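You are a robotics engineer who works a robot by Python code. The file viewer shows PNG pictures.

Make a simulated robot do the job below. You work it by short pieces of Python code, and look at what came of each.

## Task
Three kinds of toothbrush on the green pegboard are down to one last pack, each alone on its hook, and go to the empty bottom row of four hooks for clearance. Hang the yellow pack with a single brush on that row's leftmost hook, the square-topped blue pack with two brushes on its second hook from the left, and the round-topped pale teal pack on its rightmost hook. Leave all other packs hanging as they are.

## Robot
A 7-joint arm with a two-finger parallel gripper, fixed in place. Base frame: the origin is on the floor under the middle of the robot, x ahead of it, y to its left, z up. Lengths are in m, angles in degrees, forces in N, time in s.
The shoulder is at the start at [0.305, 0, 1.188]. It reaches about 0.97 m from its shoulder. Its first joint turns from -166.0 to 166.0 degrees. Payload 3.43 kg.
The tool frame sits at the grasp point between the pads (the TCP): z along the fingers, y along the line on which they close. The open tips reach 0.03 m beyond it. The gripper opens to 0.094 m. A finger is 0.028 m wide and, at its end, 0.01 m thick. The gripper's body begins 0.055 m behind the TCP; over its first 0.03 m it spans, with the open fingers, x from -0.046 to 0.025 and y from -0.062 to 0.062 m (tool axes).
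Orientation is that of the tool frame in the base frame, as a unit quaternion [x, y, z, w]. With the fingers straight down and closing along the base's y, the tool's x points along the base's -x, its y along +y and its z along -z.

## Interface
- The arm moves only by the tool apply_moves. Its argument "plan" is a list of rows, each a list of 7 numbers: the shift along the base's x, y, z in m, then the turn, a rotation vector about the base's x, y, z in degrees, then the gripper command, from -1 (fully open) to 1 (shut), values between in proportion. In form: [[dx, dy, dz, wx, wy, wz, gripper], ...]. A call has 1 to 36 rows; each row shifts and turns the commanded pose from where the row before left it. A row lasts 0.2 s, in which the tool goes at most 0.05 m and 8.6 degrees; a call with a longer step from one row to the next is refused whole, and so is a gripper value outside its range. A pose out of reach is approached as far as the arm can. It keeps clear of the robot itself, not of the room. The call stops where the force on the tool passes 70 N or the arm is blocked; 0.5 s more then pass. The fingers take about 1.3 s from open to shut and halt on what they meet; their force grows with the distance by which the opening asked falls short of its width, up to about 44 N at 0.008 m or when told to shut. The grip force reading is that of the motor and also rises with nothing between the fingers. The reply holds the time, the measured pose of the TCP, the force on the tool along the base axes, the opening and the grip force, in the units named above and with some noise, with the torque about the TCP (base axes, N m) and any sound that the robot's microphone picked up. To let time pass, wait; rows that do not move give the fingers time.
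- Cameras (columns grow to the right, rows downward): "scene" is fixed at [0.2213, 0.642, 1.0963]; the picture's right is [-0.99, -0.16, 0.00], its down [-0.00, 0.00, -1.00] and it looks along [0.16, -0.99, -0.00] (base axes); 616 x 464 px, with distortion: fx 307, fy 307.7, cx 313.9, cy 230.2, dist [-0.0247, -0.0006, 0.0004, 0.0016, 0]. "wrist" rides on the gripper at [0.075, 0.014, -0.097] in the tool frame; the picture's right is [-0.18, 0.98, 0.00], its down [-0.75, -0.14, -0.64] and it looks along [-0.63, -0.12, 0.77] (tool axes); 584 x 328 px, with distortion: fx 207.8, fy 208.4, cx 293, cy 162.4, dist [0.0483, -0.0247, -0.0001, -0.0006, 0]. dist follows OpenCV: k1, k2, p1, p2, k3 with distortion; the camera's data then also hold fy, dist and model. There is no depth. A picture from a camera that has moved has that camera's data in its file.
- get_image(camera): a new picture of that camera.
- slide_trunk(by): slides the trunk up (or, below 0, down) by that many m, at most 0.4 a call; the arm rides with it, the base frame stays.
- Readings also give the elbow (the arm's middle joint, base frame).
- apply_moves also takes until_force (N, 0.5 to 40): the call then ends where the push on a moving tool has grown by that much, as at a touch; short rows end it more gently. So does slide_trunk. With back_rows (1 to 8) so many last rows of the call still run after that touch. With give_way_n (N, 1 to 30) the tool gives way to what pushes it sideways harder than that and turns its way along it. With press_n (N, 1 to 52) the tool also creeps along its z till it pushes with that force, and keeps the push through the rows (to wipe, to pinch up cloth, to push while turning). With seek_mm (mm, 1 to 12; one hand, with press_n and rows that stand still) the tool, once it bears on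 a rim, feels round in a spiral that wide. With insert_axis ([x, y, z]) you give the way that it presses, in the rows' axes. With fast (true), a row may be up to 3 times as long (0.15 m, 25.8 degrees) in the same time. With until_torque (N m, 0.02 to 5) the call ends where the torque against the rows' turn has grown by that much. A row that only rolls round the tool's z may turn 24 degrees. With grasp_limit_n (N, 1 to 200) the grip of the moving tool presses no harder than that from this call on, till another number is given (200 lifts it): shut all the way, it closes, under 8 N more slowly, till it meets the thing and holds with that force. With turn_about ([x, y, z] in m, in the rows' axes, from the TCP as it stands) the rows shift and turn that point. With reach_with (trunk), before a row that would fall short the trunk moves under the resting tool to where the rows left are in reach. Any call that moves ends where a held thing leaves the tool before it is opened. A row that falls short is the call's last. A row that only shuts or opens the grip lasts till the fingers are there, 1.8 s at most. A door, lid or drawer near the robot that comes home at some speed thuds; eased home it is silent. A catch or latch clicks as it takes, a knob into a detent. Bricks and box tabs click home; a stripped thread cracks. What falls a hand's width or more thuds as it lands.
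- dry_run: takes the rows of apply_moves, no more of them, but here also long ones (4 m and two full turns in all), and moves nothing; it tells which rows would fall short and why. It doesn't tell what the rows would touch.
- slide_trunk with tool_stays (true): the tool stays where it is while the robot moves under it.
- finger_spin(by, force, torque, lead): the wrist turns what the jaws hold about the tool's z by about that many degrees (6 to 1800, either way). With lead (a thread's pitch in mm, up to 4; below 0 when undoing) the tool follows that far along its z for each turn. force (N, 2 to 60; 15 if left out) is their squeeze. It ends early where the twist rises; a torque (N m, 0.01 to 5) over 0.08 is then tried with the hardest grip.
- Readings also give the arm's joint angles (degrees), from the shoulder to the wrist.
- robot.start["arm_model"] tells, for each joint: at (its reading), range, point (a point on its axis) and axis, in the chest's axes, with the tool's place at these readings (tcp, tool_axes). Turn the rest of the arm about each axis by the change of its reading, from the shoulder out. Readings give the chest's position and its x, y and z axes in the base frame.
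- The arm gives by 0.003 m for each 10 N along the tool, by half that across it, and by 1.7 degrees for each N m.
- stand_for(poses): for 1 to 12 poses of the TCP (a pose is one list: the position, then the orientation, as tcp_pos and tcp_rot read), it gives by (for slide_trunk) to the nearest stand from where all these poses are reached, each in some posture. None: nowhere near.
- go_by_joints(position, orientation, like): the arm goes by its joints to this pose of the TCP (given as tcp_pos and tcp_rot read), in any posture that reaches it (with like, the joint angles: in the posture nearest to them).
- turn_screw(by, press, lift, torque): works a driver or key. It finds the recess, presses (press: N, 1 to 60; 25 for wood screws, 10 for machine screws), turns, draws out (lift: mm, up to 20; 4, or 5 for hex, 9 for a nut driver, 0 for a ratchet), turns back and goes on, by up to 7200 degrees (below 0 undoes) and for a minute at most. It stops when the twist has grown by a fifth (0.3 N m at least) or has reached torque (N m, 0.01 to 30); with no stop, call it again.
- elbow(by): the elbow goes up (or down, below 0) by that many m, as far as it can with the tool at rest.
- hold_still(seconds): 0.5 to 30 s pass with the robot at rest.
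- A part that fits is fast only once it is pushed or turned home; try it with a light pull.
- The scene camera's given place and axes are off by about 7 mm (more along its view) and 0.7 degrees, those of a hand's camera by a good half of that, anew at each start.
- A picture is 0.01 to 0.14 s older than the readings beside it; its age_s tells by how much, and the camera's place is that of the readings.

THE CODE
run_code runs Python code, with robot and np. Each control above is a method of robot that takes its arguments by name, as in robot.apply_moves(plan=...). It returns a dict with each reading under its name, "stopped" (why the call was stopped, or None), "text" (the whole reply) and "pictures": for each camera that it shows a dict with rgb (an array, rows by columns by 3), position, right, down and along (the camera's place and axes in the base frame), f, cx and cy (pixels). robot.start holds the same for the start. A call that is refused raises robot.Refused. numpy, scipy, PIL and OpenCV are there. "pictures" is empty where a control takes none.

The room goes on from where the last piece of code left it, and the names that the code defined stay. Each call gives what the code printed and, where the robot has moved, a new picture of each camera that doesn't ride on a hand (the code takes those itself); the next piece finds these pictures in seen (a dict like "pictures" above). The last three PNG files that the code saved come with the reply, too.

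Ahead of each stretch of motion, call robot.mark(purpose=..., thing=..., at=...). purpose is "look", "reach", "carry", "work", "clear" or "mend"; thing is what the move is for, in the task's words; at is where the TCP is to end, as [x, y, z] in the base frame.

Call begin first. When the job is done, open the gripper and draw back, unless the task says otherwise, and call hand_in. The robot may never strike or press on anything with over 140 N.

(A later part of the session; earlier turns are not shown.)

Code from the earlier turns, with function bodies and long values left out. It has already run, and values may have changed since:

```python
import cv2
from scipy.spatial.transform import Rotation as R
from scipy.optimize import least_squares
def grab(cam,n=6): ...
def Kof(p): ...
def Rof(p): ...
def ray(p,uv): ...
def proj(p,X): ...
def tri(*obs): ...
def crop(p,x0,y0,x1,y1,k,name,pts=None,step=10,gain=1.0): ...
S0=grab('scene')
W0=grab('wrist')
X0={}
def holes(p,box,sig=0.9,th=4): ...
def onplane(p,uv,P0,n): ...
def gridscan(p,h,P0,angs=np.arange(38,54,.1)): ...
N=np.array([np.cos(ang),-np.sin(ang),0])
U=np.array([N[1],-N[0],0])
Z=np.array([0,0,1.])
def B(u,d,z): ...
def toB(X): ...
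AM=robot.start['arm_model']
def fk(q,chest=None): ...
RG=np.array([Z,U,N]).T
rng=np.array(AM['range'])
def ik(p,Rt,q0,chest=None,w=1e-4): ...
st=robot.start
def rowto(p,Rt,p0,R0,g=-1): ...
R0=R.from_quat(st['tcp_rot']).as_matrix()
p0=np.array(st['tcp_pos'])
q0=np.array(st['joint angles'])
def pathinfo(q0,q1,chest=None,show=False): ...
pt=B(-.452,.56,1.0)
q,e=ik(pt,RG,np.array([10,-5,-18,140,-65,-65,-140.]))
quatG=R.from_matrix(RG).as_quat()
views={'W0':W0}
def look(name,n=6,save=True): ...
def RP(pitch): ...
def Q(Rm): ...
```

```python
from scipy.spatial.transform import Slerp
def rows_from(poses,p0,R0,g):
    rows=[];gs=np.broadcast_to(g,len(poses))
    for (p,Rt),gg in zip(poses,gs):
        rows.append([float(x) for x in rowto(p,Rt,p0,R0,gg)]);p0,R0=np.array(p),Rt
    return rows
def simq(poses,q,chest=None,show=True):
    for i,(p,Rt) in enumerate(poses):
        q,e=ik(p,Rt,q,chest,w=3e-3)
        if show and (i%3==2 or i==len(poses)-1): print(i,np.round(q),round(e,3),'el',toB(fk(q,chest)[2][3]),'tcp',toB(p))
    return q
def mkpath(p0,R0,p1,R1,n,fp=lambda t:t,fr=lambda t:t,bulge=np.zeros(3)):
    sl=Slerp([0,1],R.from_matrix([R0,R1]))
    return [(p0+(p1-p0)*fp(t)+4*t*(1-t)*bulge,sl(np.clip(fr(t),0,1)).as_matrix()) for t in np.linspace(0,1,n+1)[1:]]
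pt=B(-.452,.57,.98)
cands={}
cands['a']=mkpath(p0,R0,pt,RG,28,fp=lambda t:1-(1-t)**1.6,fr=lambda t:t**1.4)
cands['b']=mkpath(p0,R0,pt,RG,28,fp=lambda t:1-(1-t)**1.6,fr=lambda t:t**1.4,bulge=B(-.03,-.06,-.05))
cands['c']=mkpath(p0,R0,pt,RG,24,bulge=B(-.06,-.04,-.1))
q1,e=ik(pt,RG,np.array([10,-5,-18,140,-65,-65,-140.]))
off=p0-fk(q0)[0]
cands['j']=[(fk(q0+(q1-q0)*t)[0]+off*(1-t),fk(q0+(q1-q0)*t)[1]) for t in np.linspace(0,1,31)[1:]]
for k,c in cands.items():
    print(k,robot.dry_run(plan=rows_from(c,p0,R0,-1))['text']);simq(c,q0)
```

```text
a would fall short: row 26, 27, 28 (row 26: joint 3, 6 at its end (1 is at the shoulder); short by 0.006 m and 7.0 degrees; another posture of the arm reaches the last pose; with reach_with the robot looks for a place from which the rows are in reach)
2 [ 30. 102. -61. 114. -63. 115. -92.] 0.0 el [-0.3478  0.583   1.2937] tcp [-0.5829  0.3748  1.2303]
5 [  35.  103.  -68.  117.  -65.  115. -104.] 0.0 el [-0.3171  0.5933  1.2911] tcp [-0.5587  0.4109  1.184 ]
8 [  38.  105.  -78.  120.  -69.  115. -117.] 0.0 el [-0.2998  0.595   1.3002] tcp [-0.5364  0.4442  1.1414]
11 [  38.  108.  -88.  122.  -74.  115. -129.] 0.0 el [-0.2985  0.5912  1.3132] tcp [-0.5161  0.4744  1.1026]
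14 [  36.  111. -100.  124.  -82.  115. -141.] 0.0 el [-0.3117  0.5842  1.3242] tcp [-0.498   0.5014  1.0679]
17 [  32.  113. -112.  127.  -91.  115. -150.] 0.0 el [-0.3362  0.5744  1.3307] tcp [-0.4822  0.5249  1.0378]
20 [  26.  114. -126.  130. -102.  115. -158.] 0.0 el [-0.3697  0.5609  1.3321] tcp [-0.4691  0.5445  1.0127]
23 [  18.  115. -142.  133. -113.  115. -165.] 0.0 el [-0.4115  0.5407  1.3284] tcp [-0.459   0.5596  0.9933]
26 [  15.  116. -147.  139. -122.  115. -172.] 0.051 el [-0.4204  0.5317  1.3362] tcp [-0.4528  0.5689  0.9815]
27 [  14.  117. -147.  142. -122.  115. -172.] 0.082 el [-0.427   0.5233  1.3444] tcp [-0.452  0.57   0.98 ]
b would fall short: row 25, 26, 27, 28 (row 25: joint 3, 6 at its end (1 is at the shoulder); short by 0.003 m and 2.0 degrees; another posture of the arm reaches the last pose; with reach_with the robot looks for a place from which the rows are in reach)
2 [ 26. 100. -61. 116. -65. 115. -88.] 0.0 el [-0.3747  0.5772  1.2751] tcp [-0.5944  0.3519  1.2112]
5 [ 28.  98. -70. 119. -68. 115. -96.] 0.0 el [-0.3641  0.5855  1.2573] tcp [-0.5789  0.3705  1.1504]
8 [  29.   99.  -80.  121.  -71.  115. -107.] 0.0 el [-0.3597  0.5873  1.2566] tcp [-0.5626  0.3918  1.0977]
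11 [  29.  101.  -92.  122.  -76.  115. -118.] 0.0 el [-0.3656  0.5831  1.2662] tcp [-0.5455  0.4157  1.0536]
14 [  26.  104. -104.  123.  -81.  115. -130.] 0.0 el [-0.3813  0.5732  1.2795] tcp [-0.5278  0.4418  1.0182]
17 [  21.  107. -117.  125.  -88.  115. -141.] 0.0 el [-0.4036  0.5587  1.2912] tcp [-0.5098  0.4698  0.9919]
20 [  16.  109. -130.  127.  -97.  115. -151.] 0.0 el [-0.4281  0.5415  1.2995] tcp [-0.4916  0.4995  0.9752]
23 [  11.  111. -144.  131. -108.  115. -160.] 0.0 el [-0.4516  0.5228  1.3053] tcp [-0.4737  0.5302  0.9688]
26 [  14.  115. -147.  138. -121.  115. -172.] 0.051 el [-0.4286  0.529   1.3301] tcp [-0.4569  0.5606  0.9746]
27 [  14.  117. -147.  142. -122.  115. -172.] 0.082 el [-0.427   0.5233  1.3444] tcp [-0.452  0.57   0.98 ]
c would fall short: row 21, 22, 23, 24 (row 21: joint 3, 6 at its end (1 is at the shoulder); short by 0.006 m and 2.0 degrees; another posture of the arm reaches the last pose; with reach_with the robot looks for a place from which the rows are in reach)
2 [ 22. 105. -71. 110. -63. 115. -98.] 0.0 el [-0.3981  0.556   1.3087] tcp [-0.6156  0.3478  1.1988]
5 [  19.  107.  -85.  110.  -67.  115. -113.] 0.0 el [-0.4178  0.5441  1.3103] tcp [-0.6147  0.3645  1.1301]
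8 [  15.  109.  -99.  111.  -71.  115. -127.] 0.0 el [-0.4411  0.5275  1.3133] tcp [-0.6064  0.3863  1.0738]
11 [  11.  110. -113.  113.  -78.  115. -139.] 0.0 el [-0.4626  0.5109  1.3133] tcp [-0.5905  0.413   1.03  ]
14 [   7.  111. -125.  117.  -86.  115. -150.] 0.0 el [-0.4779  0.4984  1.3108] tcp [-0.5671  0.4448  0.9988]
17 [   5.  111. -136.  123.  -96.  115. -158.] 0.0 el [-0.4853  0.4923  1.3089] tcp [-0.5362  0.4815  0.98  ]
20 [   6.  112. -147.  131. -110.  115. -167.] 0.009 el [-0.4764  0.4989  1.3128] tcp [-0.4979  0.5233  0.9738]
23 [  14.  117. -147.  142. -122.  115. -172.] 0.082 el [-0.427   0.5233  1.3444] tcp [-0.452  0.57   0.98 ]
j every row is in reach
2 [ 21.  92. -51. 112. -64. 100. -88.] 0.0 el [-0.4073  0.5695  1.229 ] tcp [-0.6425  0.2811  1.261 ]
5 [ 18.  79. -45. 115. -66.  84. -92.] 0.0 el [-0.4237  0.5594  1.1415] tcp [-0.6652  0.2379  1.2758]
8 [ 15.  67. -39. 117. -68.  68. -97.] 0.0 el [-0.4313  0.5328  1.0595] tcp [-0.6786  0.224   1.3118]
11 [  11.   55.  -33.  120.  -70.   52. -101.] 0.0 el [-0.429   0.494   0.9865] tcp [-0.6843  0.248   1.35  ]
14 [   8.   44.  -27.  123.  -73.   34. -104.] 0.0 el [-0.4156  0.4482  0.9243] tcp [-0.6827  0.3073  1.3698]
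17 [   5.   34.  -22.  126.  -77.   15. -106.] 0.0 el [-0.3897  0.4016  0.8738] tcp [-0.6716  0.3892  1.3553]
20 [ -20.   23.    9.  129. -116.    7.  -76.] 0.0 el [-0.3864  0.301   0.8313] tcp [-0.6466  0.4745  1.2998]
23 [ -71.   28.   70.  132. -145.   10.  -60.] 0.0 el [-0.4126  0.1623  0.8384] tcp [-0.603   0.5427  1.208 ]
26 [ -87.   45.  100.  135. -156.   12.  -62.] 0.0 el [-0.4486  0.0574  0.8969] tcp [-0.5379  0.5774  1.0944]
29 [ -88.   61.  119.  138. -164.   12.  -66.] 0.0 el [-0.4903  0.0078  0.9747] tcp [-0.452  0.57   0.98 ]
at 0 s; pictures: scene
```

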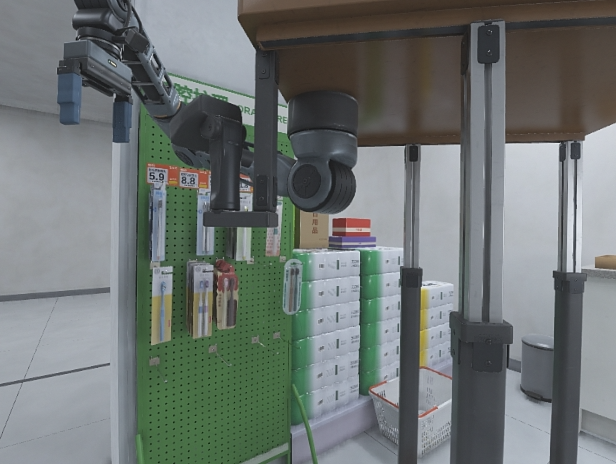

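```python
def jpath(q1,pt,n,blend,fp=lambda t:t):
    out=[]
    for t in np.linspace(0,1,n+1)[1:]:
        p,Rt,_=fk(q0+(q1-q0)*t);p=p+off*(1-t)
        out.append((p*(1-blend)+blend*(p0+(pt-p0)*fp(t)),Rt))
    return out
for seed in ([10,-5,-18,140,-65,-65,-140.],[45,-5,-55,140,-65,-65,-140.]):
  q1,e=ik(pt,RG,np.array(seed))
  for bl,pw in ((0.5,1.5),(1,1),(1,1.6)):
    c=jpath(q1,pt,30,bl,lambda t:t**pw);cands[(seed[0],bl,pw)]=c
    rows=rows_from(c,p0,R0,-1)
    print(seed[0],bl,pw,'turn',np.linalg.norm(np.array(rows)[:,3:6],axis=1).sum(),robot.dry_run(plan=rows)['text']);simq(c,q0)
```

```text
10 0.5 1.5 turn 265.26775386142765 every row is in reach
2 [ 25.  91. -49. 112. -62. 102. -90.] 0.0 el [-0.3825  0.5825  1.2228] tcp [-0.6232  0.3123  1.2658]
5 [ 25.  76. -42. 116. -62.  89. -97.] 0.0 el [-0.3769  0.5795  1.1163] tcp [-0.63    0.2974  1.2645]
8 [  24.   59.  -37.  120.  -61.   76. -103.] 0.0 el [-0.3666  0.546   1.0102] tcp [-0.6309  0.2992  1.2713]
11 [  23.   43.  -32.  123.  -60.   62. -110.] 0.0 el [-0.3504  0.4851  0.9183] tcp [-0.6268  0.3216  1.2771]
14 [  20.   28.  -27.  127.  -58.   47. -118.] 0.0 el [-0.3278  0.4082  0.8506] tcp [-0.6181  0.363   1.2719]
17 [  15.   15.  -22.  130.  -52.   30. -129.] 0.0 el [-0.2996  0.3304  0.8094] tcp [-0.6038  0.417   1.2479]
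20 [   3.    5.  -11.  133.  -27.   12. -160.] 0.0 el [-0.2694  0.2642  0.7901] tcp [-0.5818  0.4738  1.2021]
23 [-104.   16.  103.  136.  -24.    2. -172.] 0.0 el [-0.3022  0.147   0.7987] tcp [-0.5498  0.5231  1.1367]
26 [-104.   33.  112.  137.  -36.   -8. -172.] 0.0 el [-0.3544  0.0592  0.8413] tcp [-0.5064  0.5566  1.0592]
29 [ -98.   45.  115.  138.  -51.  -19. -172.] 0.0 el [-0.409   0.0196  0.891 ] tcp [-0.452  0.57   0.98 ]
10 1 1 turn 265.26775386142765 every row is in reach
2 [ 31.  87. -47. 114. -61. 105. -95.] 0.0 el [-0.3405  0.6002  1.1963] tcp [-0.5933  0.3594  1.2501]
5 [  36.   68.  -41.  117.  -58.   98. -106.] 0.0 el [-0.3027  0.5901  1.0631] tcp [-0.5776  0.3828  1.2201]
8 [  39.   48.  -37.  117.  -53.   91. -116.] 0.0 el [-0.2751  0.5327  0.9444] tcp [-0.5619  0.4062  1.1901]
11 [  40.   30.  -34.  117.  -48.   84. -124.] 0.0 el [-0.2573  0.4443  0.8573] tcp [-0.5462  0.4296  1.1601]
14 [  41.   14.  -31.  117.  -43.   75. -130.] 0.0 el [-0.2455  0.343   0.8054] tcp [-0.5305  0.453   1.13  ]
17 [  42.   -1.  -29.  120.  -38.   61. -137.] 0.0 el [-0.2372  0.2422  0.785 ] tcp [-0.5148  0.4764  1.1   ]
20 [  44.  -14.  -31.  125.  -35.   43. -144.] 0.0 el [-0.2357  0.1521  0.7889] tcp [-0.4991  0.4998  1.07  ]
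23 [  51.  -25.  -38.  132.  -33.   22. -154.] 0.0 el [-0.2565  0.0789  0.8093] tcp [-0.4834  0.5232  1.04  ]
26 [  65.  -35.  -51.  137.  -39.   -0. -162.] 0.0 el [-0.3159  0.0304  0.8422] tcp [-0.4677  0.5466  1.01  ]
29 [  82.  -44.  -65.  138.  -52.  -20. -171.] 0.0 el [-0.407   0.0203  0.8892] tcp [-0.452  0.57   0.98 ]
10 1 1.6 turn 265.26775386142765 every row is in reach
2 [ 28.  90. -46. 112. -60. 105. -93.] 0.0 el [-0.3598  0.5923  1.2186] tcp [-0.605   0.3419  1.2726]
5 [  31.   73.  -40.  115.  -58.   95. -101.] 0.0 el [-0.3356  0.5911  1.0977] tcp [-0.597   0.3538  1.2572]
8 [  33.   54.  -35.  118.  -55.   85. -110.] 0.0 el [-0.3121  0.5459  0.9758] tcp [-0.5861  0.3701  1.2364]
11 [  33.   34.  -31.  121.  -52.   76. -118.] 0.0 el [-0.2893  0.4612  0.8754] tcp [-0.5727  0.39    1.2108]
14 [  33.   16.  -28.  124.  -48.   64. -126.] 0.0 el [-0.2661  0.355   0.8118] tcp [-0.5572  0.4132  1.1811]
17 [  32.    1.  -27.  127.  -42.   50. -136.] 0.0 el [-0.2424  0.2495  0.7859] tcp [-0.5396  0.4393  1.1476]
20 [  35.  -12.  -31.  132.  -34.   33. -149.] 0.0 el [-0.227   0.1588  0.7876] tcp [-0.5203  0.4683  1.1105]
23 [  49.  -25.  -42.  136.  -29.   16. -162.] 0.0 el [-0.2518  0.0767  0.8096] tcp [-0.4991  0.4997  1.0701]
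26 [  66.  -36.  -54.  139.  -35.   -2. -170.] 0.0 el [-0.3232  0.0207  0.8498] tcp [-0.4763  0.5337  1.0266]
29 [  82.  -45.  -65.  138.  -51.  -19. -172.] 0.0 el [-0.409   0.0196  0.8909] tcp [-0.452  0.57   0.98 ]
45 0.5 1.5 turn 253.1119101332595 every row is in reach
2 [ 26.  91. -50. 112. -62. 104. -89.] 0.0 el [-0.374   0.5861  1.2238] tcp [-0.6215  0.3266  1.2548]
5 [ 28.  76. -46. 116. -63.  92. -93.] 0.0 el [-0.3565  0.5883  1.1189] tcp [-0.6294  0.3222  1.24  ]
8 [ 30.  60. -42. 120. -65.  79. -99.] 0.0 el [-0.3343  0.5601  1.0126] tcp [-0.6331  0.3286  1.2338]
11 [  31.   44.  -38.  124.  -66.   67. -104.] 0.0 el [-0.3109  0.5008  0.9177] tcp [-0.6315  0.3497  1.2305]
14 [  31.   28.  -35.  128.  -68.   53. -110.] 0.0 el [-0.2889  0.4189  0.8463] tcp [-0.6229  0.3857  1.2228]
17 [  30.   13.  -31.  131.  -68.   37. -118.] 0.0 el [-0.2681  0.3308  0.8039] tcp [-0.6056  0.4327  1.2037]
20 [  29.    2.  -30.  133.  -62.   18. -130.] 0.0 el [-0.2481  0.2536  0.7867] tcp [-0.5785  0.4834  1.1688]
23 [  58.  -11.  -58.  135.  -43.    2. -156.] 0.0 el [-0.2618  0.1669  0.789 ] tcp [-0.5421  0.5287  1.117 ]
26 [  71.  -28.  -63.  137.  -50.   -9. -160.] 0.0 el [-0.3242  0.0745  0.8244] tcp [-0.4987  0.5596  1.0517]
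29 [  79.  -41.  -65.  138.  -57.  -23. -164.] 0.0 el [-0.3881  0.0279  0.8733] tcp [-0.452  0.57   0.98 ]
45 1 1 turn 253.1119101332595 every row is in reach
2 [ 31.  89. -49. 114. -60. 106. -91.] 0.0 el [-0.3409  0.5996  1.2091] tcp [-0.5933  0.3594  1.2501]
5 [ 37.  71. -44. 117. -59.  98. -99.] 0.0 el [-0.297   0.5983  1.0861] tcp [-0.5776  0.3828  1.2201]
8 [  42.   52.  -40.  120.  -58.   90. -106.] 0.0 el [-0.2601  0.551   0.9668] tcp [-0.5619  0.4062  1.1901]
11 [  46.   34.  -37.  121.  -56.   83. -114.] 0.0 el [-0.2374  0.4644  0.8701] tcp [-0.5462  0.4296  1.1601]
14 [  48.   16.  -34.  123.  -55.   74. -120.] 0.0 el [-0.2306  0.3558  0.8091] tcp [-0.5305  0.453   1.13  ]
17 [  50.   -1.  -32.  125.  -54.   62. -127.] 0.0 el [-0.2348  0.2455  0.7851] tcp [-0.5148  0.4764  1.1   ]
20 [  52.  -15.  -33.  129.  -53.   46. -134.] 0.0 el [-0.2463  0.1486  0.7902] tcp [-0.4991  0.4998  1.07  ]
23 [  57.  -26.  -39.  133.  -54.   26. -142.] 0.0 el [-0.2721  0.0734  0.8133] tcp [-0.4834  0.5232  1.04  ]
26 [  64.  -34.  -49.  136.  -59.    2. -147.] 0.0 el [-0.3114  0.0329  0.8396] tcp [-0.4677  0.5466  1.01  ]
29 [  76.  -36.  -65.  138.  -62.  -28. -158.] 0.0 el [-0.3631  0.0405  0.854 ] tcp [-0.452  0.57   0.98 ]
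45 1 1.6 turn 253.1119101332595 every row is in reach
2 [ 28.  92. -48. 111. -59. 106. -89.] 0.0 el [-0.36   0.591  1.231] tcp [-0.605   0.3419  1.2726]
5 [ 32.  76. -42. 115. -58.  95. -94.] 0.0 el [-0.33    0.5978  1.1219] tcp [-0.597   0.3538  1.2572]
8 [  36.   58.  -38.  120.  -59.   85. -100.] 0.0 el [-0.2977  0.5655  1.0029] tcp [-0.5861  0.3701  1.2364]
11 [  39.   39.  -35.  125.  -60.   75. -106.] 0.0 el [-0.2694  0.4883  0.8944] tcp [-0.5727  0.39    1.2108]
14 [  40.   19.  -32.  129.  -61.   65. -113.] 0.0 el [-0.2503  0.3761  0.8185] tcp [-0.5572  0.4132  1.1811]
17 [  41.    1.  -31.  133.  -60.   52. -122.] 0.0 el [-0.2392  0.2556  0.7862] tcp [-0.5396  0.4393  1.1476]
20 [  43.  -14.  -33.  135.  -57.   36. -133.] 0.0 el [-0.236   0.1525  0.7889] tcp [-0.5203  0.4683  1.1105]
23 [  52.  -26.  -41.  137.  -54.   19. -144.] 0.0 el [-0.2599  0.0722  0.8121] tcp [-0.4991  0.4997  1.0701]
26 [  64.  -35.  -52.  138.  -58.   -1. -151.] 0.0 el [-0.3124  0.0265  0.8433] tcp [-0.4763  0.5337  1.0266]
29 [  77.  -37.  -65.  138.  -61.  -27. -159.] 0.0 el [-0.3689  0.0373  0.8584] tcp [-0.452  0.57   0.98 ]
at 0 s; pictures: scene
```

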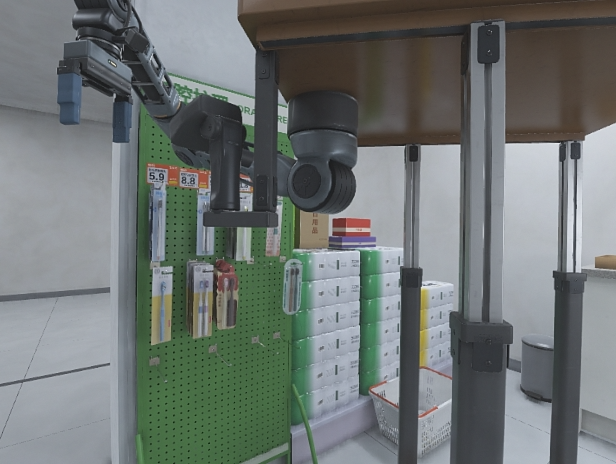

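```python
import time
AP=np.array(AM['point']);AA=np.array(AM['axis']);AA/=np.linalg.norm(AA,axis=1)[:,None];AT=np.array(AM['at']);CH0=np.array(st['chest position'])
def fkJ(q,chest=CH0):
    Rm=np.eye(3);t=np.zeros(3);pts=np.zeros((7,3));ax=np.zeros((7,3))
    for i in range(7):
        pts[i]=Rm@AP[i]+t;ax[i]=Rm@AA[i]
        Ri=cv2.Rodrigues(AA[i]*np.radians(q[i]-AT[i]))[0]
        t=t+Rm@(AP[i]-Ri@AP[i]);Rm=Rm@Ri
    p=Rm@np.array(AM['tcp'])+t
    return p+chest,Rm@np.array(AM['tool_axes']).T,pts+chest,np.vstack([np.cross(ax,p-pts).T,ax.T])
def fastsim(poses,q,chest=CH0,it=2):
    q=np.array(q,float);E=[];Qs=[];err=0
    for p,Rt in poses:
        for _ in range(it):
            a,b,pts,J=fkJ(q,chest);e=np.r_[p-a,cv2.Rodrigues(Rt@b.T)[0].ravel()]
            dq=np.degrees(J.T@np.linalg.solve(J@J.T+1e-5*np.eye(6),e))
            bad=((q+dq>rng[:,1])&(dq>0))|((q+dq<rng[:,0])&(dq<0))
            if bad.any():
                J=J*(~bad);dq=np.degrees(J.T@np.linalg.solve(J@J.T+1e-5*np.eye(6),e))
            q=np.clip(q+np.clip(dq,-25,25),rng[:,0],rng[:,1])
        err=max(err,np.linalg.norm(e));E.append(pts[3]);Qs.append(q)
    return np.array(Qs),toB(np.array(E)),err
rv=R.from_matrix(RG@R0.T).as_rotvec()
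def ppath(x,n=20):
    out=[]
    for t in np.linspace(0,1,n+1)[1:]:
        b1=3*t*(1-t)**2;b2=3*t*t*(1-t)
        out.append((p0+(pt-p0)*t+b1*x[:3]*.1+b2*x[3:6]*.1,cv2.Rodrigues(rv*t+b1*x[6:9]*.6+b2*x[9:12]*.6)[0]@R0))
    return out
def cost(x,v=False):
    c=ppath(x);Qs,E,err=fastsim(c,q0)
    Pp=np.array([p0]+[a for a,_ in c]);L=np.linalg.norm(np.diff(Pp,axis=0),axis=1).sum()
    Rs=[R0]+[b for _,b in c];T=sum(np.linalg.norm(cv2.Rodrigues(b@a.T)[0]) for a,b in zip(Rs,Rs[1:]))
    JL=np.linalg.norm(np.diff(np.vstack([q0,Qs]),axis=0),axis=1).sum()
    f=L+0.15*T+0.001*JL+20*max(0,E[:,1].max()-.575)+2*max(0,E[-1,2]-.83)+3*max(0,err-.05)+0.01*max(0,-160-Qs[:,6].min())+0.02*max(0,Qs[:,3].max()-142)+10*max(0,toB(Pp)[:,1].max()-.575)
    if v: print(L,np.degrees(T),JL,E[:,1].max(),err);print(np.c_[np.round(Qs),E,toB(Pp[1:])][1::2])
    return f
cj=jpath(ik(pt,RG,np.array([45,-5,-55,140,-65,-65,-140.]))[0],pt,20,.5,lambda t:t**1.5)
x=least_squares(lambda x:np.concatenate([np.r_[a[0]-b[0],.2*cv2.Rodrigues(a[1]@b[1].T)[0].ravel()] for a,b in zip(ppath(x),cj)]),np.zeros(12)).x
best=cost(x);t0=time.time();rs=np.random.RandomState(1);sg=.15
while time.time()-t0<25:
    y=x+rs.randn(12)*sg*rs.choice([1,.4,.15]);f=cost(y)
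    if f<best:x,best=y,f
np.set_printoptions(linewidth=200,precision=3)
cost(x,True);xbest=x
c=ppath(x,30);rows=rows_from(c,p0,R0,-1);print(np.linalg.norm(np.array(rows)[:,3:6],axis=1).max(),robot.dry_run(plan=rows)['text'])
print(proj(S0,st['elbow']));crop(S0,100,40,300,200,5,'s.png',proj(S0,st['elbow']))
```

```text
0.5129795236606178 441.5769350328305 558.104726304003 0.6051549301382927 0.6226685977128159
[[  32.      63.     -42.     129.     -75.      71.     -85.      -0.319    0.578    1.041   -0.63     0.304    1.258]
 [  28.      47.     -42.     129.     -75.      62.     -96.      -0.331    0.509    0.935   -0.642    0.294    1.242]
 [  28.      60.     -43.     120.     -66.      77.     -98.      -0.346    0.557    1.014   -0.646    0.304    1.229]
 [  22.      86.     -54.     104.     -58.     108.    -101.      -0.398    0.577    1.193   -0.641    0.328    1.217]
 [  10.     124.     -98.      98.     -56.     115.    -127.      -0.425    0.485    1.405   -0.629    0.364    1.202]
 [ -11.     124.    -147.     128.     -82.     115.    -127.      -0.567    0.248    1.387   -0.609    0.406    1.181]
 [ -63.      83.    -147.     147.     -10.     115.     -76.      -0.619    0.201    1.219   -0.581    0.452    1.151]
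 [ -63.      63.    -147.     147.     -36.     115.     -76.      -0.497   -0.072    1.139   -0.545    0.497    1.11 ]
 [ -57.      63.    -147.     147.     -52.     115.     -76.      -0.523   -0.044    1.139   -0.502    0.538    1.054]
 [ -57.      71.    -147.     147.     -73.     115.     -98.      -0.485    0.235    0.886   -0.452    0.57     0.98 ]]
30.914532099933492 would fall short: row 15, 16, 17, 18, 19, 20, 21, 22, 23, 24, 25, 26, 27, 28, 29, 30 (row 15: the arm would meet the robot's body; short by 0.013 m and 19.0 degrees; another posture of the arm reaches the last pose; with reach_with the robot looks for a place from which the rows are in reach)
[196.321 147.15 ]
at 0 s; pictures: scene, s.png
```

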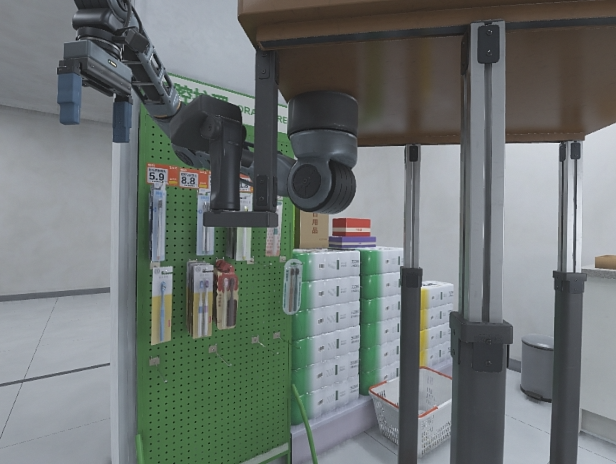

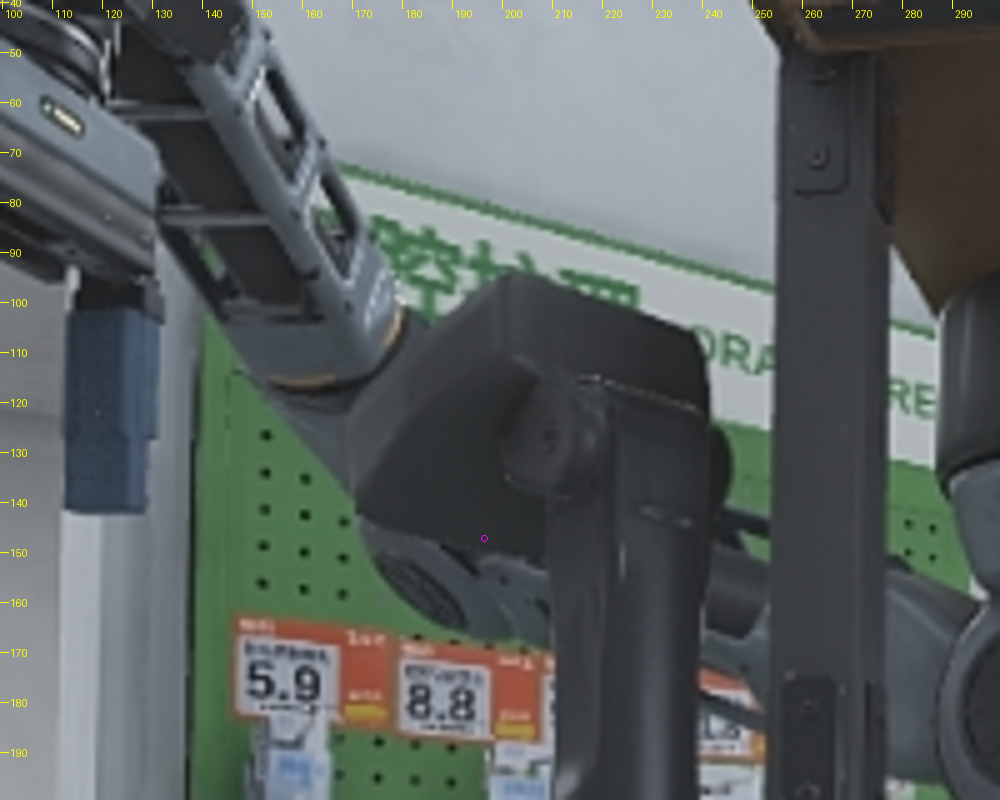

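```python
rv=R.from_matrix(RG@R0.T).as_rotvec();rv=rv-2*np.pi*rv/np.linalg.norm(rv)
cost(np.zeros(12),True)
x=least_squares(lambda x:np.concatenate([np.r_[a[0]-b[0],.2*cv2.Rodrigues(a[1]@b[1].T)[0].ravel()] for a,b in zip(ppath(x),cj)]),np.zeros(12)).x
best=cost(x);t0=time.time();rs=np.random.RandomState(1);sg=.15
while time.time()-t0<25:
    y=x+rs.randn(12)*sg*rs.choice([1,.4,.15]);f=cost(y)
    if f<best:x,best=y,f
cost(x,True);xbest=x
c=ppath(x,30);rows=rows_from(c,p0,R0,-1);print(np.linalg.norm(np.array(rows)[:,3:6],axis=1).max(),robot.dry_run(plan=rows)['text'])
# later stretches (trunk rise emulated by lower targets)
seq=[(-.45,.69,.94),(-.45,.62,.94),(-.45,.61,.63),(-.45,.72,.63),(-.45,.58,.63),(-.312,.60,.97),(-.312,.75,.99),(-.312,.61,.99),(-.26,.60,.63),(-.26,.72,.63),(-.26,.58,.63),(0.01,.58,.94),(0.01,.69,.94),(0.01,.61,.94),(0,.61,.63),(0,.72,.63)]
c2=ppath(x,12)+[(B(*b),RP(0 if i<5 or i>10 else 8)) for i,b in enumerate(seq)]
print(robot.dry_run(plan=rows_from(c2,p0,R0,-1))['text'])
```

```text
0.41163641996241446 211.43190988739678 351.1633214763007 0.6197173129039446 0.6141920032610253
[[  34.      99.     -52.     121.     -70.     103.     -72.      -0.32     0.597    1.273   -0.593    0.359    1.25 ]
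 [  44.      90.     -51.     133.     -81.      94.     -60.      -0.255    0.617    1.216   -0.578    0.383    1.22 ]
 [  52.      80.     -53.     144.     -97.      87.     -47.      -0.196    0.617    1.145   -0.562    0.406    1.19 ]
 [  57.      69.     -57.     144.    -116.      82.     -43.      -0.17     0.599    1.068   -0.546    0.43     1.16 ]
 [  64.      56.     -67.     144.    -139.      72.     -36.      -0.145    0.555    0.98    -0.53     0.453    1.13 ]
 [  52.      17.     -49.     144.    -158.      71.     -57.      -0.237    0.387    0.823   -0.515    0.476    1.1  ]
 [  71.     -18.     -60.     144.    -162.      48.     -73.      -0.289    0.12     0.801   -0.499    0.5      1.07 ]
 [  78.     -37.     -61.     144.    -164.      35.     -76.      -0.37     0.04     0.857   -0.483    0.523    1.04 ]
 [  82.     -51.     -60.     145.    -164.      24.     -71.      -0.424   -0.003    0.918   -0.468    0.547    1.01 ]
 [  92.     -61.     -61.     138.    -163.      12.     -67.      -0.491    0.007    0.976   -0.452    0.57     0.98 ]]
0.44851029239285833 268.0550776965449 255.97654255900525 0.5749594428616561 0.014318047884639194
[[  21.      95.     -53.     103.     -56.     113.     -97.      -0.405    0.569    1.245   -0.624    0.328    1.265]
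 [  22.      83.     -48.     103.     -52.     106.    -105.      -0.4      0.575    1.166   -0.632    0.328    1.251]
 [  25.      69.     -43.     107.     -52.      95.    -110.      -0.373    0.569    1.07    -0.633    0.336    1.238]
 [  29.      51.     -39.     115.     -55.      80.    -112.      -0.33     0.531    0.963   -0.627    0.351    1.223]
 [  33.      32.     -36.     124.     -62.      64.    -115.      -0.287    0.444    0.862   -0.615    0.373    1.204]
 [  35.      11.     -35.     132.     -69.      48.    -118.      -0.256    0.317    0.799   -0.595    0.402    1.179]
 [  35.      -6.     -35.     138.     -73.      28.    -123.      -0.235    0.193    0.785   -0.569    0.436    1.147]
 [  38.     -18.     -41.     141.     -73.       6.    -132.      -0.227    0.113    0.797   -0.536    0.476    1.104]
 [  45.     -22.     -48.     141.     -73.     -19.    -137.      -0.243    0.078    0.808   -0.497    0.52     1.049]
 [  55.     -18.     -57.     138.     -68.     -48.    -142.      -0.266    0.108    0.801   -0.452    0.57     0.98 ]]
9.77406035658364 every row is in reach
would fall short: row 12, 13, 14 (row 12: the arm would meet the robot's body; short by 0.045 m and 13.0 degrees; another posture of the arm reaches the last pose; with reach_with the robot looks for a place from which the rows are in reach)
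at 0 s; pictures: scene
```

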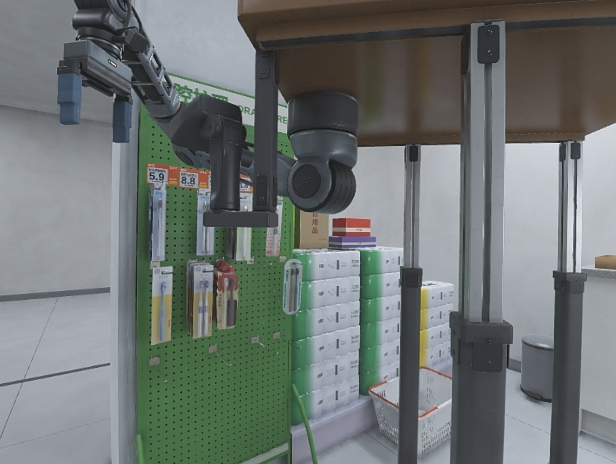

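```python
def cost(x,v=False):
    c=ppath(x);Qs,E,err=fastsim(c,q0)
    Pp=np.array([p0]+[a for a,_ in c]);L=np.linalg.norm(np.diff(Pp,axis=0),axis=1).sum()
    Rs=[R0]+[b for _,b in c];Ts=[np.linalg.norm(cv2.Rodrigues(b@a.T)[0]) for a,b in zip(Rs,Rs[1:])];T=sum(Ts)
    JL=np.linalg.norm(np.diff(np.vstack([q0,Qs]),axis=0),axis=1).sum()
    f=L+0.3*T+2*max(Ts)+0.001*JL+20*max(0,E[:,1].max()-.583)+2*max(0,E[-1,2]-.81)+3*max(0,err-.05)+0.01*max(0,-160-Qs[:,6].min())+0.02*max(0,Qs[:,3].max()-139)+10*max(0,toB(Pp)[:,1].max()-.585)
    if v: print(L,np.degrees(T),JL,E[:,1].max(),err);print(np.c_[np.round(Qs),E,toB(Pp[1:])][1::2])
    return f
pt=B(-.452,.58,.975)
x=xbest;best=cost(x);t0=time.time()
while time.time()-t0<20:
    y=x+rs.randn(12)*sg*rs.choice([1,.4,.15]);f=cost(y)
    if f<best:x,best=y,f
cost(x,True);x2=x
for xx in (xbest,x2):
  for n in (12,20,33):
    c2=ppath(xx,n)+[(B(*b),RP(0 if i<5 or i>10 else 8)) for i,b in enumerate(seq)]
    print(n,robot.dry_run(plan=rows_from(c2[:36],p0,R0,-1))['text'])
```

```text
0.4997158886269041 246.75408517977684 247.5585187085926 0.5828281227846591 0.01733041948205081
[[  23.      95.     -53.     107.     -61.     107.     -90.      -0.396    0.573    1.246   -0.636    0.322    1.256]
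 [  25.      82.     -49.     110.     -63.      96.     -94.      -0.383    0.583    1.159   -0.653    0.318    1.237]
 [  28.      66.     -46.     116.     -68.      82.     -98.      -0.35     0.573    1.055   -0.66     0.324    1.219]
 [  33.      48.     -44.     125.     -76.      68.    -101.      -0.308    0.522    0.941   -0.657    0.339    1.202]
 [  37.      27.     -44.     132.     -85.      54.    -105.      -0.272    0.419    0.843   -0.645    0.362    1.182]
 [  38.       7.     -43.     136.     -90.      39.    -112.      -0.251    0.283    0.791   -0.624    0.393    1.158]
 [  39.      -9.     -43.     138.     -89.      22.    -121.      -0.238    0.169    0.787   -0.594    0.431    1.128]
 [  44.     -20.     -49.     139.     -83.       3.    -131.      -0.239    0.102    0.8     -0.555    0.475    1.088]
 [  48.     -22.     -52.     139.     -76.     -20.    -137.      -0.252    0.081    0.808   -0.507    0.525    1.038]
 [  58.     -19.     -58.     137.     -67.     -46.    -143.      -0.274    0.108    0.802   -0.452    0.58     0.975]]
12 every row is in reach
20 every row is in reach
33 would fall short: row 32, 33, 34, 35 (row 32: the arm would meet the robot's body; short by 0.019 m and 5.0 degrees; another posture of the arm reaches the last pose; with reach_with the robot looks for a place from which the rows are in reach)
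12 would fall short: row 12, 13, 14 (row 12: the arm would meet the robot's body; short by 0.057 m and 14.0 degrees; another posture of the arm reaches the last pose; with reach_with the robot looks for a place from which the rows are in reach)
20 would fall short: row 19, 20, 21, 22 (row 19: the arm would meet the robot's body; short by 0.011 m and 3.0 degrees; another posture of the arm reaches the last pose; with reach_with the robot looks for a place from which the rows are in reach)
33 would fall short: row 32, 33, 34, 35 (row 32: the arm would meet the robot's body; short by 0.029 m and 8.0 degrees; another posture of the arm reaches the last pose; with reach_with the robot looks for a place from which the rows are in reach)
at 0 s; pictures: scene
```

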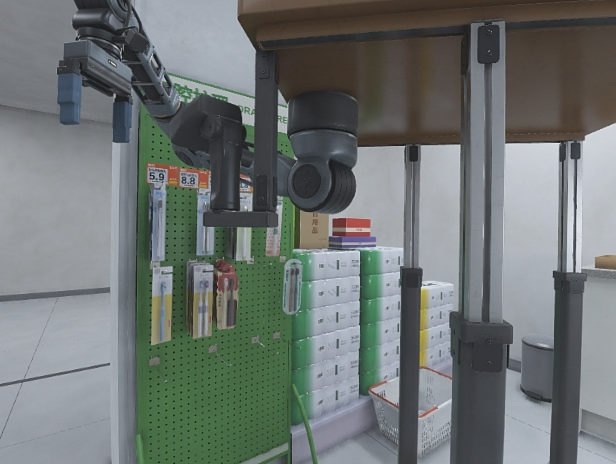

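```python
obs=np.array([(u,.652,z) for u in (-.455,-.312,-.2,-.05) for z in (1.225,)]+[(u,.67,z) for u in (-.47,-.44,-.22,-.18) for z in np.arange(1.0,1.24,.03)]+[(u,.652,z) for u in np.arange(-.47,-.15,.02) for z in np.arange(.76,1.0,.03)])
def worst(p,Rt):
    Wp=p-0.205*Rt[:,2];S=fkJ(q0)[2][1];l1=np.linalg.norm(AP[3]-AP[1]);l2=np.linalg.norm(AP[5]-AP[3])
    D=np.linalg.norm(Wp-S);a=(l1*l1-l2*l2+D*D)/(2*D);r=np.sqrt(l1*l1-a*a);e=(Wp-S)/D
    e1=np.cross(e,Z);e1/=np.linalg.norm(e1);e2=np.cross(e,e1);th=np.linspace(0,6.28,90)
    E=toB(S+a*e+r*(np.cos(th)[:,None]*e1+np.sin(th)[:,None]*e2))
    return np.linalg.norm(E[:,None]-obs[None],axis=2).min()
print(np.array([worst(*c) for c in ppath(xbest,20)]))
tail=[(B(-.45,.69,.94),RG),(B(-.45,.62,.94),RG),(B(-.45,.61,.63),RG)]
for s0 in (-10,10,25,45):
  q1,e=ik(pt,RG,np.array([s0,-5,-s0-8,140,-65,-65,-140.]))
  for bl,pw in ((0.3,1.5),(0.6,1.5),(1,1),(1,1.6),(1,2.2)):
    res=[]
    for n in (12,20,33):
        c=jpath(q1,pt,n,bl,lambda t:t**pw)
        t=robot.dry_run(plan=rows_from(c+tail,p0,R0,-1))['text'];res.append('ok' if 'every' in t else t[18:75])
    Qs,E,err=fastsim(c,q0)
    print(s0,bl,pw,res,E[:,1].max().round(3),np.linalg.norm(E[:,None]-obs[None],axis=2).min().round(3),E[-1],min(worst(*k) for k in c[:16]).round(3))
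```

```text
[0.102 0.096 0.095 0.072 0.049 0.049 0.054 0.035 0.043 0.055 0.056 0.048 0.035 0.043 0.047 0.047 0.054 0.058 0.055 0.047]
-10 0.3 1.5 ['ok', 'ok', 'ok'] 0.575 0.096 [-0.404  0.029  0.882] 0.045
-10 0.6 1.5 ['row 9 (row 9: joint 7 at its end (1 is at the shoulder); ', 'row 14 (row 14: joint 7 at its end (1 is at the shoulder)', 'row 24 (row 24: joint 7 at its end (1 is at the shoulder)'] 0.585 0.097 [-0.409  0.028  0.885] 0.034
-10 1 1 ['ok', 'ok', 'ok'] 0.602 0.065 [-0.408  0.031  0.883] 0.034
-10 1 1.6 ['ok', 'ok', 'ok'] 0.596 0.077 [-0.409  0.03   0.885] 0.035
-10 1 2.2 ['ok', 'ok', 'ok'] 0.594 0.082 [-0.409  0.029  0.885] 0.034
10 0.3 1.5 ['ok', 'ok', 'ok'] 0.579 0.098 [-0.405  0.028  0.883] 0.04
10 0.6 1.5 ['row 9 (row 9: joint 7 at its end (1 is at the shoulder); ', 'ok', 'row 24 (row 24: joint 7 at its end (1 is at the shoulder)'] 0.588 0.093 [-0.408  0.028  0.885] 0.035
10 1 1 ['ok', 'ok', 'ok'] 0.603 0.063 [-0.405  0.031  0.881] 0.035
10 1 1.6 ['ok', 'ok', 'ok'] 0.598 0.075 [-0.409  0.029  0.885] 0.035
10 1 2.2 ['ok', 'ok', 'ok'] 0.595 0.078 [-0.409  0.029  0.885] 0.035
25 0.3 1.5 ['ok', 'ok', 'ok'] 0.583 0.1 [-0.395  0.032  0.875] 0.035
25 0.6 1.5 ['ok', 'ok', 'ok'] 0.59 0.089 [-0.407  0.029  0.884] 0.036
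25 1 1 ['ok', 'ok', 'ok'] 0.604 0.062 [-0.397  0.034  0.875] 0.037
25 1 1.6 ['ok', 'ok', 'ok'] 0.598 0.073 [-0.406  0.03   0.882] 0.034
25 1 2.2 ['ok', 'ok', 'ok'] 0.596 0.077 [-0.409  0.029  0.885] 0.035
45 0.3 1.5 ['ok', 'ok', 'ok'] 0.587 0.096 [-0.194  0.211  0.784] 0.035
45 0.6 1.5 ['ok', 'ok', 'ok'] 0.593 0.084 [-0.409  0.028  0.885] 0.035
45 1 1 ['ok', 'ok', 'ok'] 0.605 0.062 [-0.357  0.052  0.846] 0.037
45 1 1.6 ['ok', 'ok', 'ok'] 0.6 0.071 [-0.374  0.043  0.857] 0.034
45 1 2.2 ['ok', 'ok', 'ok'] 0.597 0.076 [-0.376  0.042  0.859] 0.034
at 0 s; pictures: scene
```

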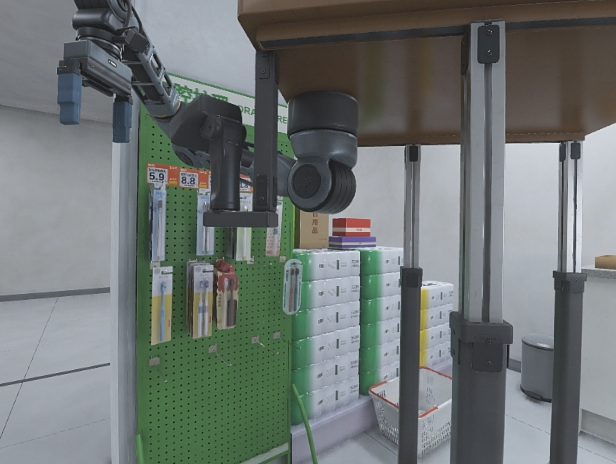

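```python
q1,e=ik(pt,RG,np.array([40,-5,-48,140,-65,-65,-140.]))
c=jpath(q1,pt,32,0.5,lambda t:t**1.5);rows=rows_from(c,p0,R0,-1)
Qs,E,err=fastsim(c,q0)
wv=np.array([worst(*k) for k in c]);print(wv)
t=robot.dry_run(plan=rows_from(c+tail,p0,R0,-1))['text'];print(t,np.linalg.norm(np.array(rows)[:,3:6],axis=1).max())
if 'every' in t:
    robot.mark(purpose='reach',thing='yellow pack with a single brush',at=[float(v) for v in pt])
    k=8
    last=robot.apply_moves(plan=rows[:k]);print(last['text']);print(toB(last['elbow']),E[k-1],Qs[k-1])
    Q2,E2,_=fastsim(c[k:],last['joint angles'],np.array(last['chest position']))
    cl=np.linalg.norm(E2[:,None]-obs[None],axis=2).min();t=robot.dry_run(plan=rows[k:])['text'];print(cl,t)
    if last['stopped'] is None and toB(last['elbow'])[2]<E[k-1][2]+.04 and cl>.08 and 'every' in t:
        last=robot.apply_moves(plan=rows[k:]);print(last['text']);print(toB(last['elbow']))
        W1=look('W1')
```

```text
[0.099 0.095 0.084 0.064 0.049 0.045 0.054 0.056 0.043 0.035 0.036 0.04  0.046 0.051 0.054 0.054 0.051 0.046 0.043 0.037 0.035 0.036 0.041 0.048 0.05  0.048 0.045 0.046 0.045 0.046 0.047 0.047]
every row is in reach 8.47566661410364
clock: 2.7
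tcp_pos: [0.6745, 0.219, 1.2402]
tcp_rot: [-0.054, 0.863, 0.481, -0.148]
ft_force: [0.1, 0.0, -0.1]
ft_torque: [0.03, -0.02, -0.02]
finger_gap: 0.0942
finger_force: 0.0
joint angles: [33.6, 73.4, -49.1, 117.9, -59.4, 78.5, -99.1]
elbow: [0.6479, -0.1924, 1.0956]
joints allow a turn about the tool's z of: [220.0, -80.0]
trunk travel left (down, up): [-0.303, 0.187]
chest position: [0.3068, 0.0006, 1.1872]
chest axes: [[1.0, 0.0, -0.0016], [0.0, 1.0, 0.0], [0.0016, 0.0, 1.0]]
[-0.322  0.594  1.096] [-0.348  0.578  1.066] [ 28.88   68.24  -43.033 117.499 -63.353  85.028 -96.28 ]
0.09586605075631946 every row is in reach
clock: 8.8
tcp_pos: [0.7316, -0.091, 0.9745]
tcp_rot: [0.652, -0.27, 0.655, 0.27]
ft_force: [-0.1, 0.8, -0.9]
ft_torque: [-0.02, 0.01, -0.01]
finger_gap: 0.0942
finger_force: 0.0
joint angles: [74.7, -31.6, -65.4, 136.8, -62.7, -31.5, -153.7]
elbow: [0.2872, 0.2034, 0.834]
joints allow a turn about the tool's z of: [120.0, -30.0]
trunk travel left (down, up): [-0.303, 0.187]
chest position: [0.3063, 0.0012, 1.1872]
chest axes: [[1.0, 0.0, -0.0012], [0.0, 1.0, -0.0005], [0.0012, 0.0005, 1.0]]
[-0.347  0.059  0.834]
at 9 s; pictures: scene, w.png
```

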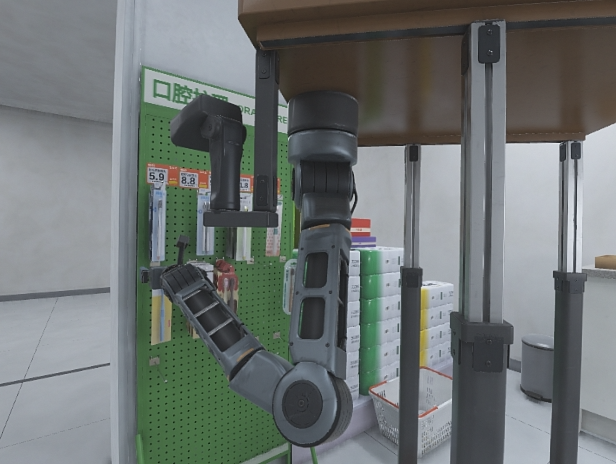

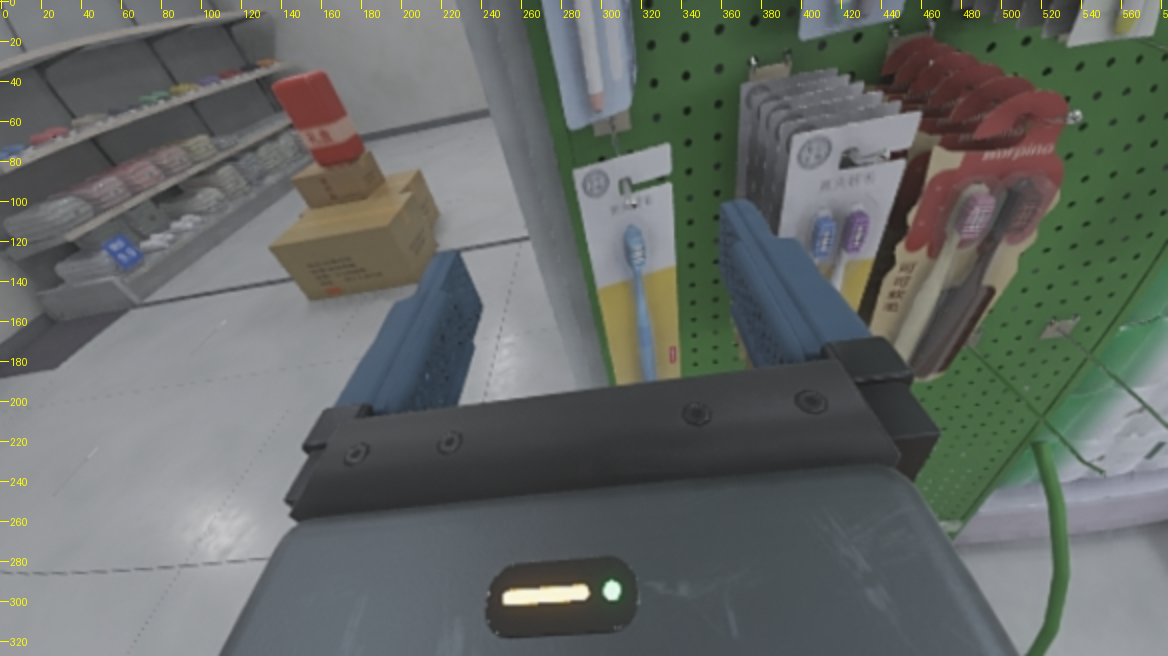

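```python
crop(W1,275,50,355,130,12,'a.png',step=5)
h1=holes(W1,(280,3,581,270),1.3,7)
crop(W1,270,0,584,270,4,'b.png',h1)
for k in ('yTL','yTR','y2TL','y2TR','bBL','b1BL','b1BR','h3b'): print(k,proj(W1,X0[k]))
print({k:v for k,v in W1.items() if k not in('rgb',)})
```

```text
yTL [266.667  80.259]
yTR [321.38   63.737]
y2TL [389.545  60.726]
y2TR [463.783  46.529]
bBL [394.763   6.905]
b1BL [262.611  53.534]
b1BR [300.906  43.169]
h3b [482.076 174.822]
{'position': array([ 0.652, -0.032,  1.049]), 'right': array([-0.694, -0.696, -0.186]), 'down': array([-0.353,  0.553, -0.755]), 'along': array([ 0.628, -0.458, -0.629]), 'f': 207.8, 'cx': 293.0, 'cy': 162.4, 'fy': 208.4, 'dist': array([ 0.048, -0.025, -0.   , -0.001,  0.   ]), 'model': 'radial', 'age_s': 0.114, 'reply': {'stopped': None, 'text': 'taken', 'taken': ''}, 'tcp': array([ 0.732, -0.091,  0.975]), 'rot': array([ 0.652, -0.27 ,  0.655,  0.27 ])}
at 9 s; pictures: a.png, b.png
```

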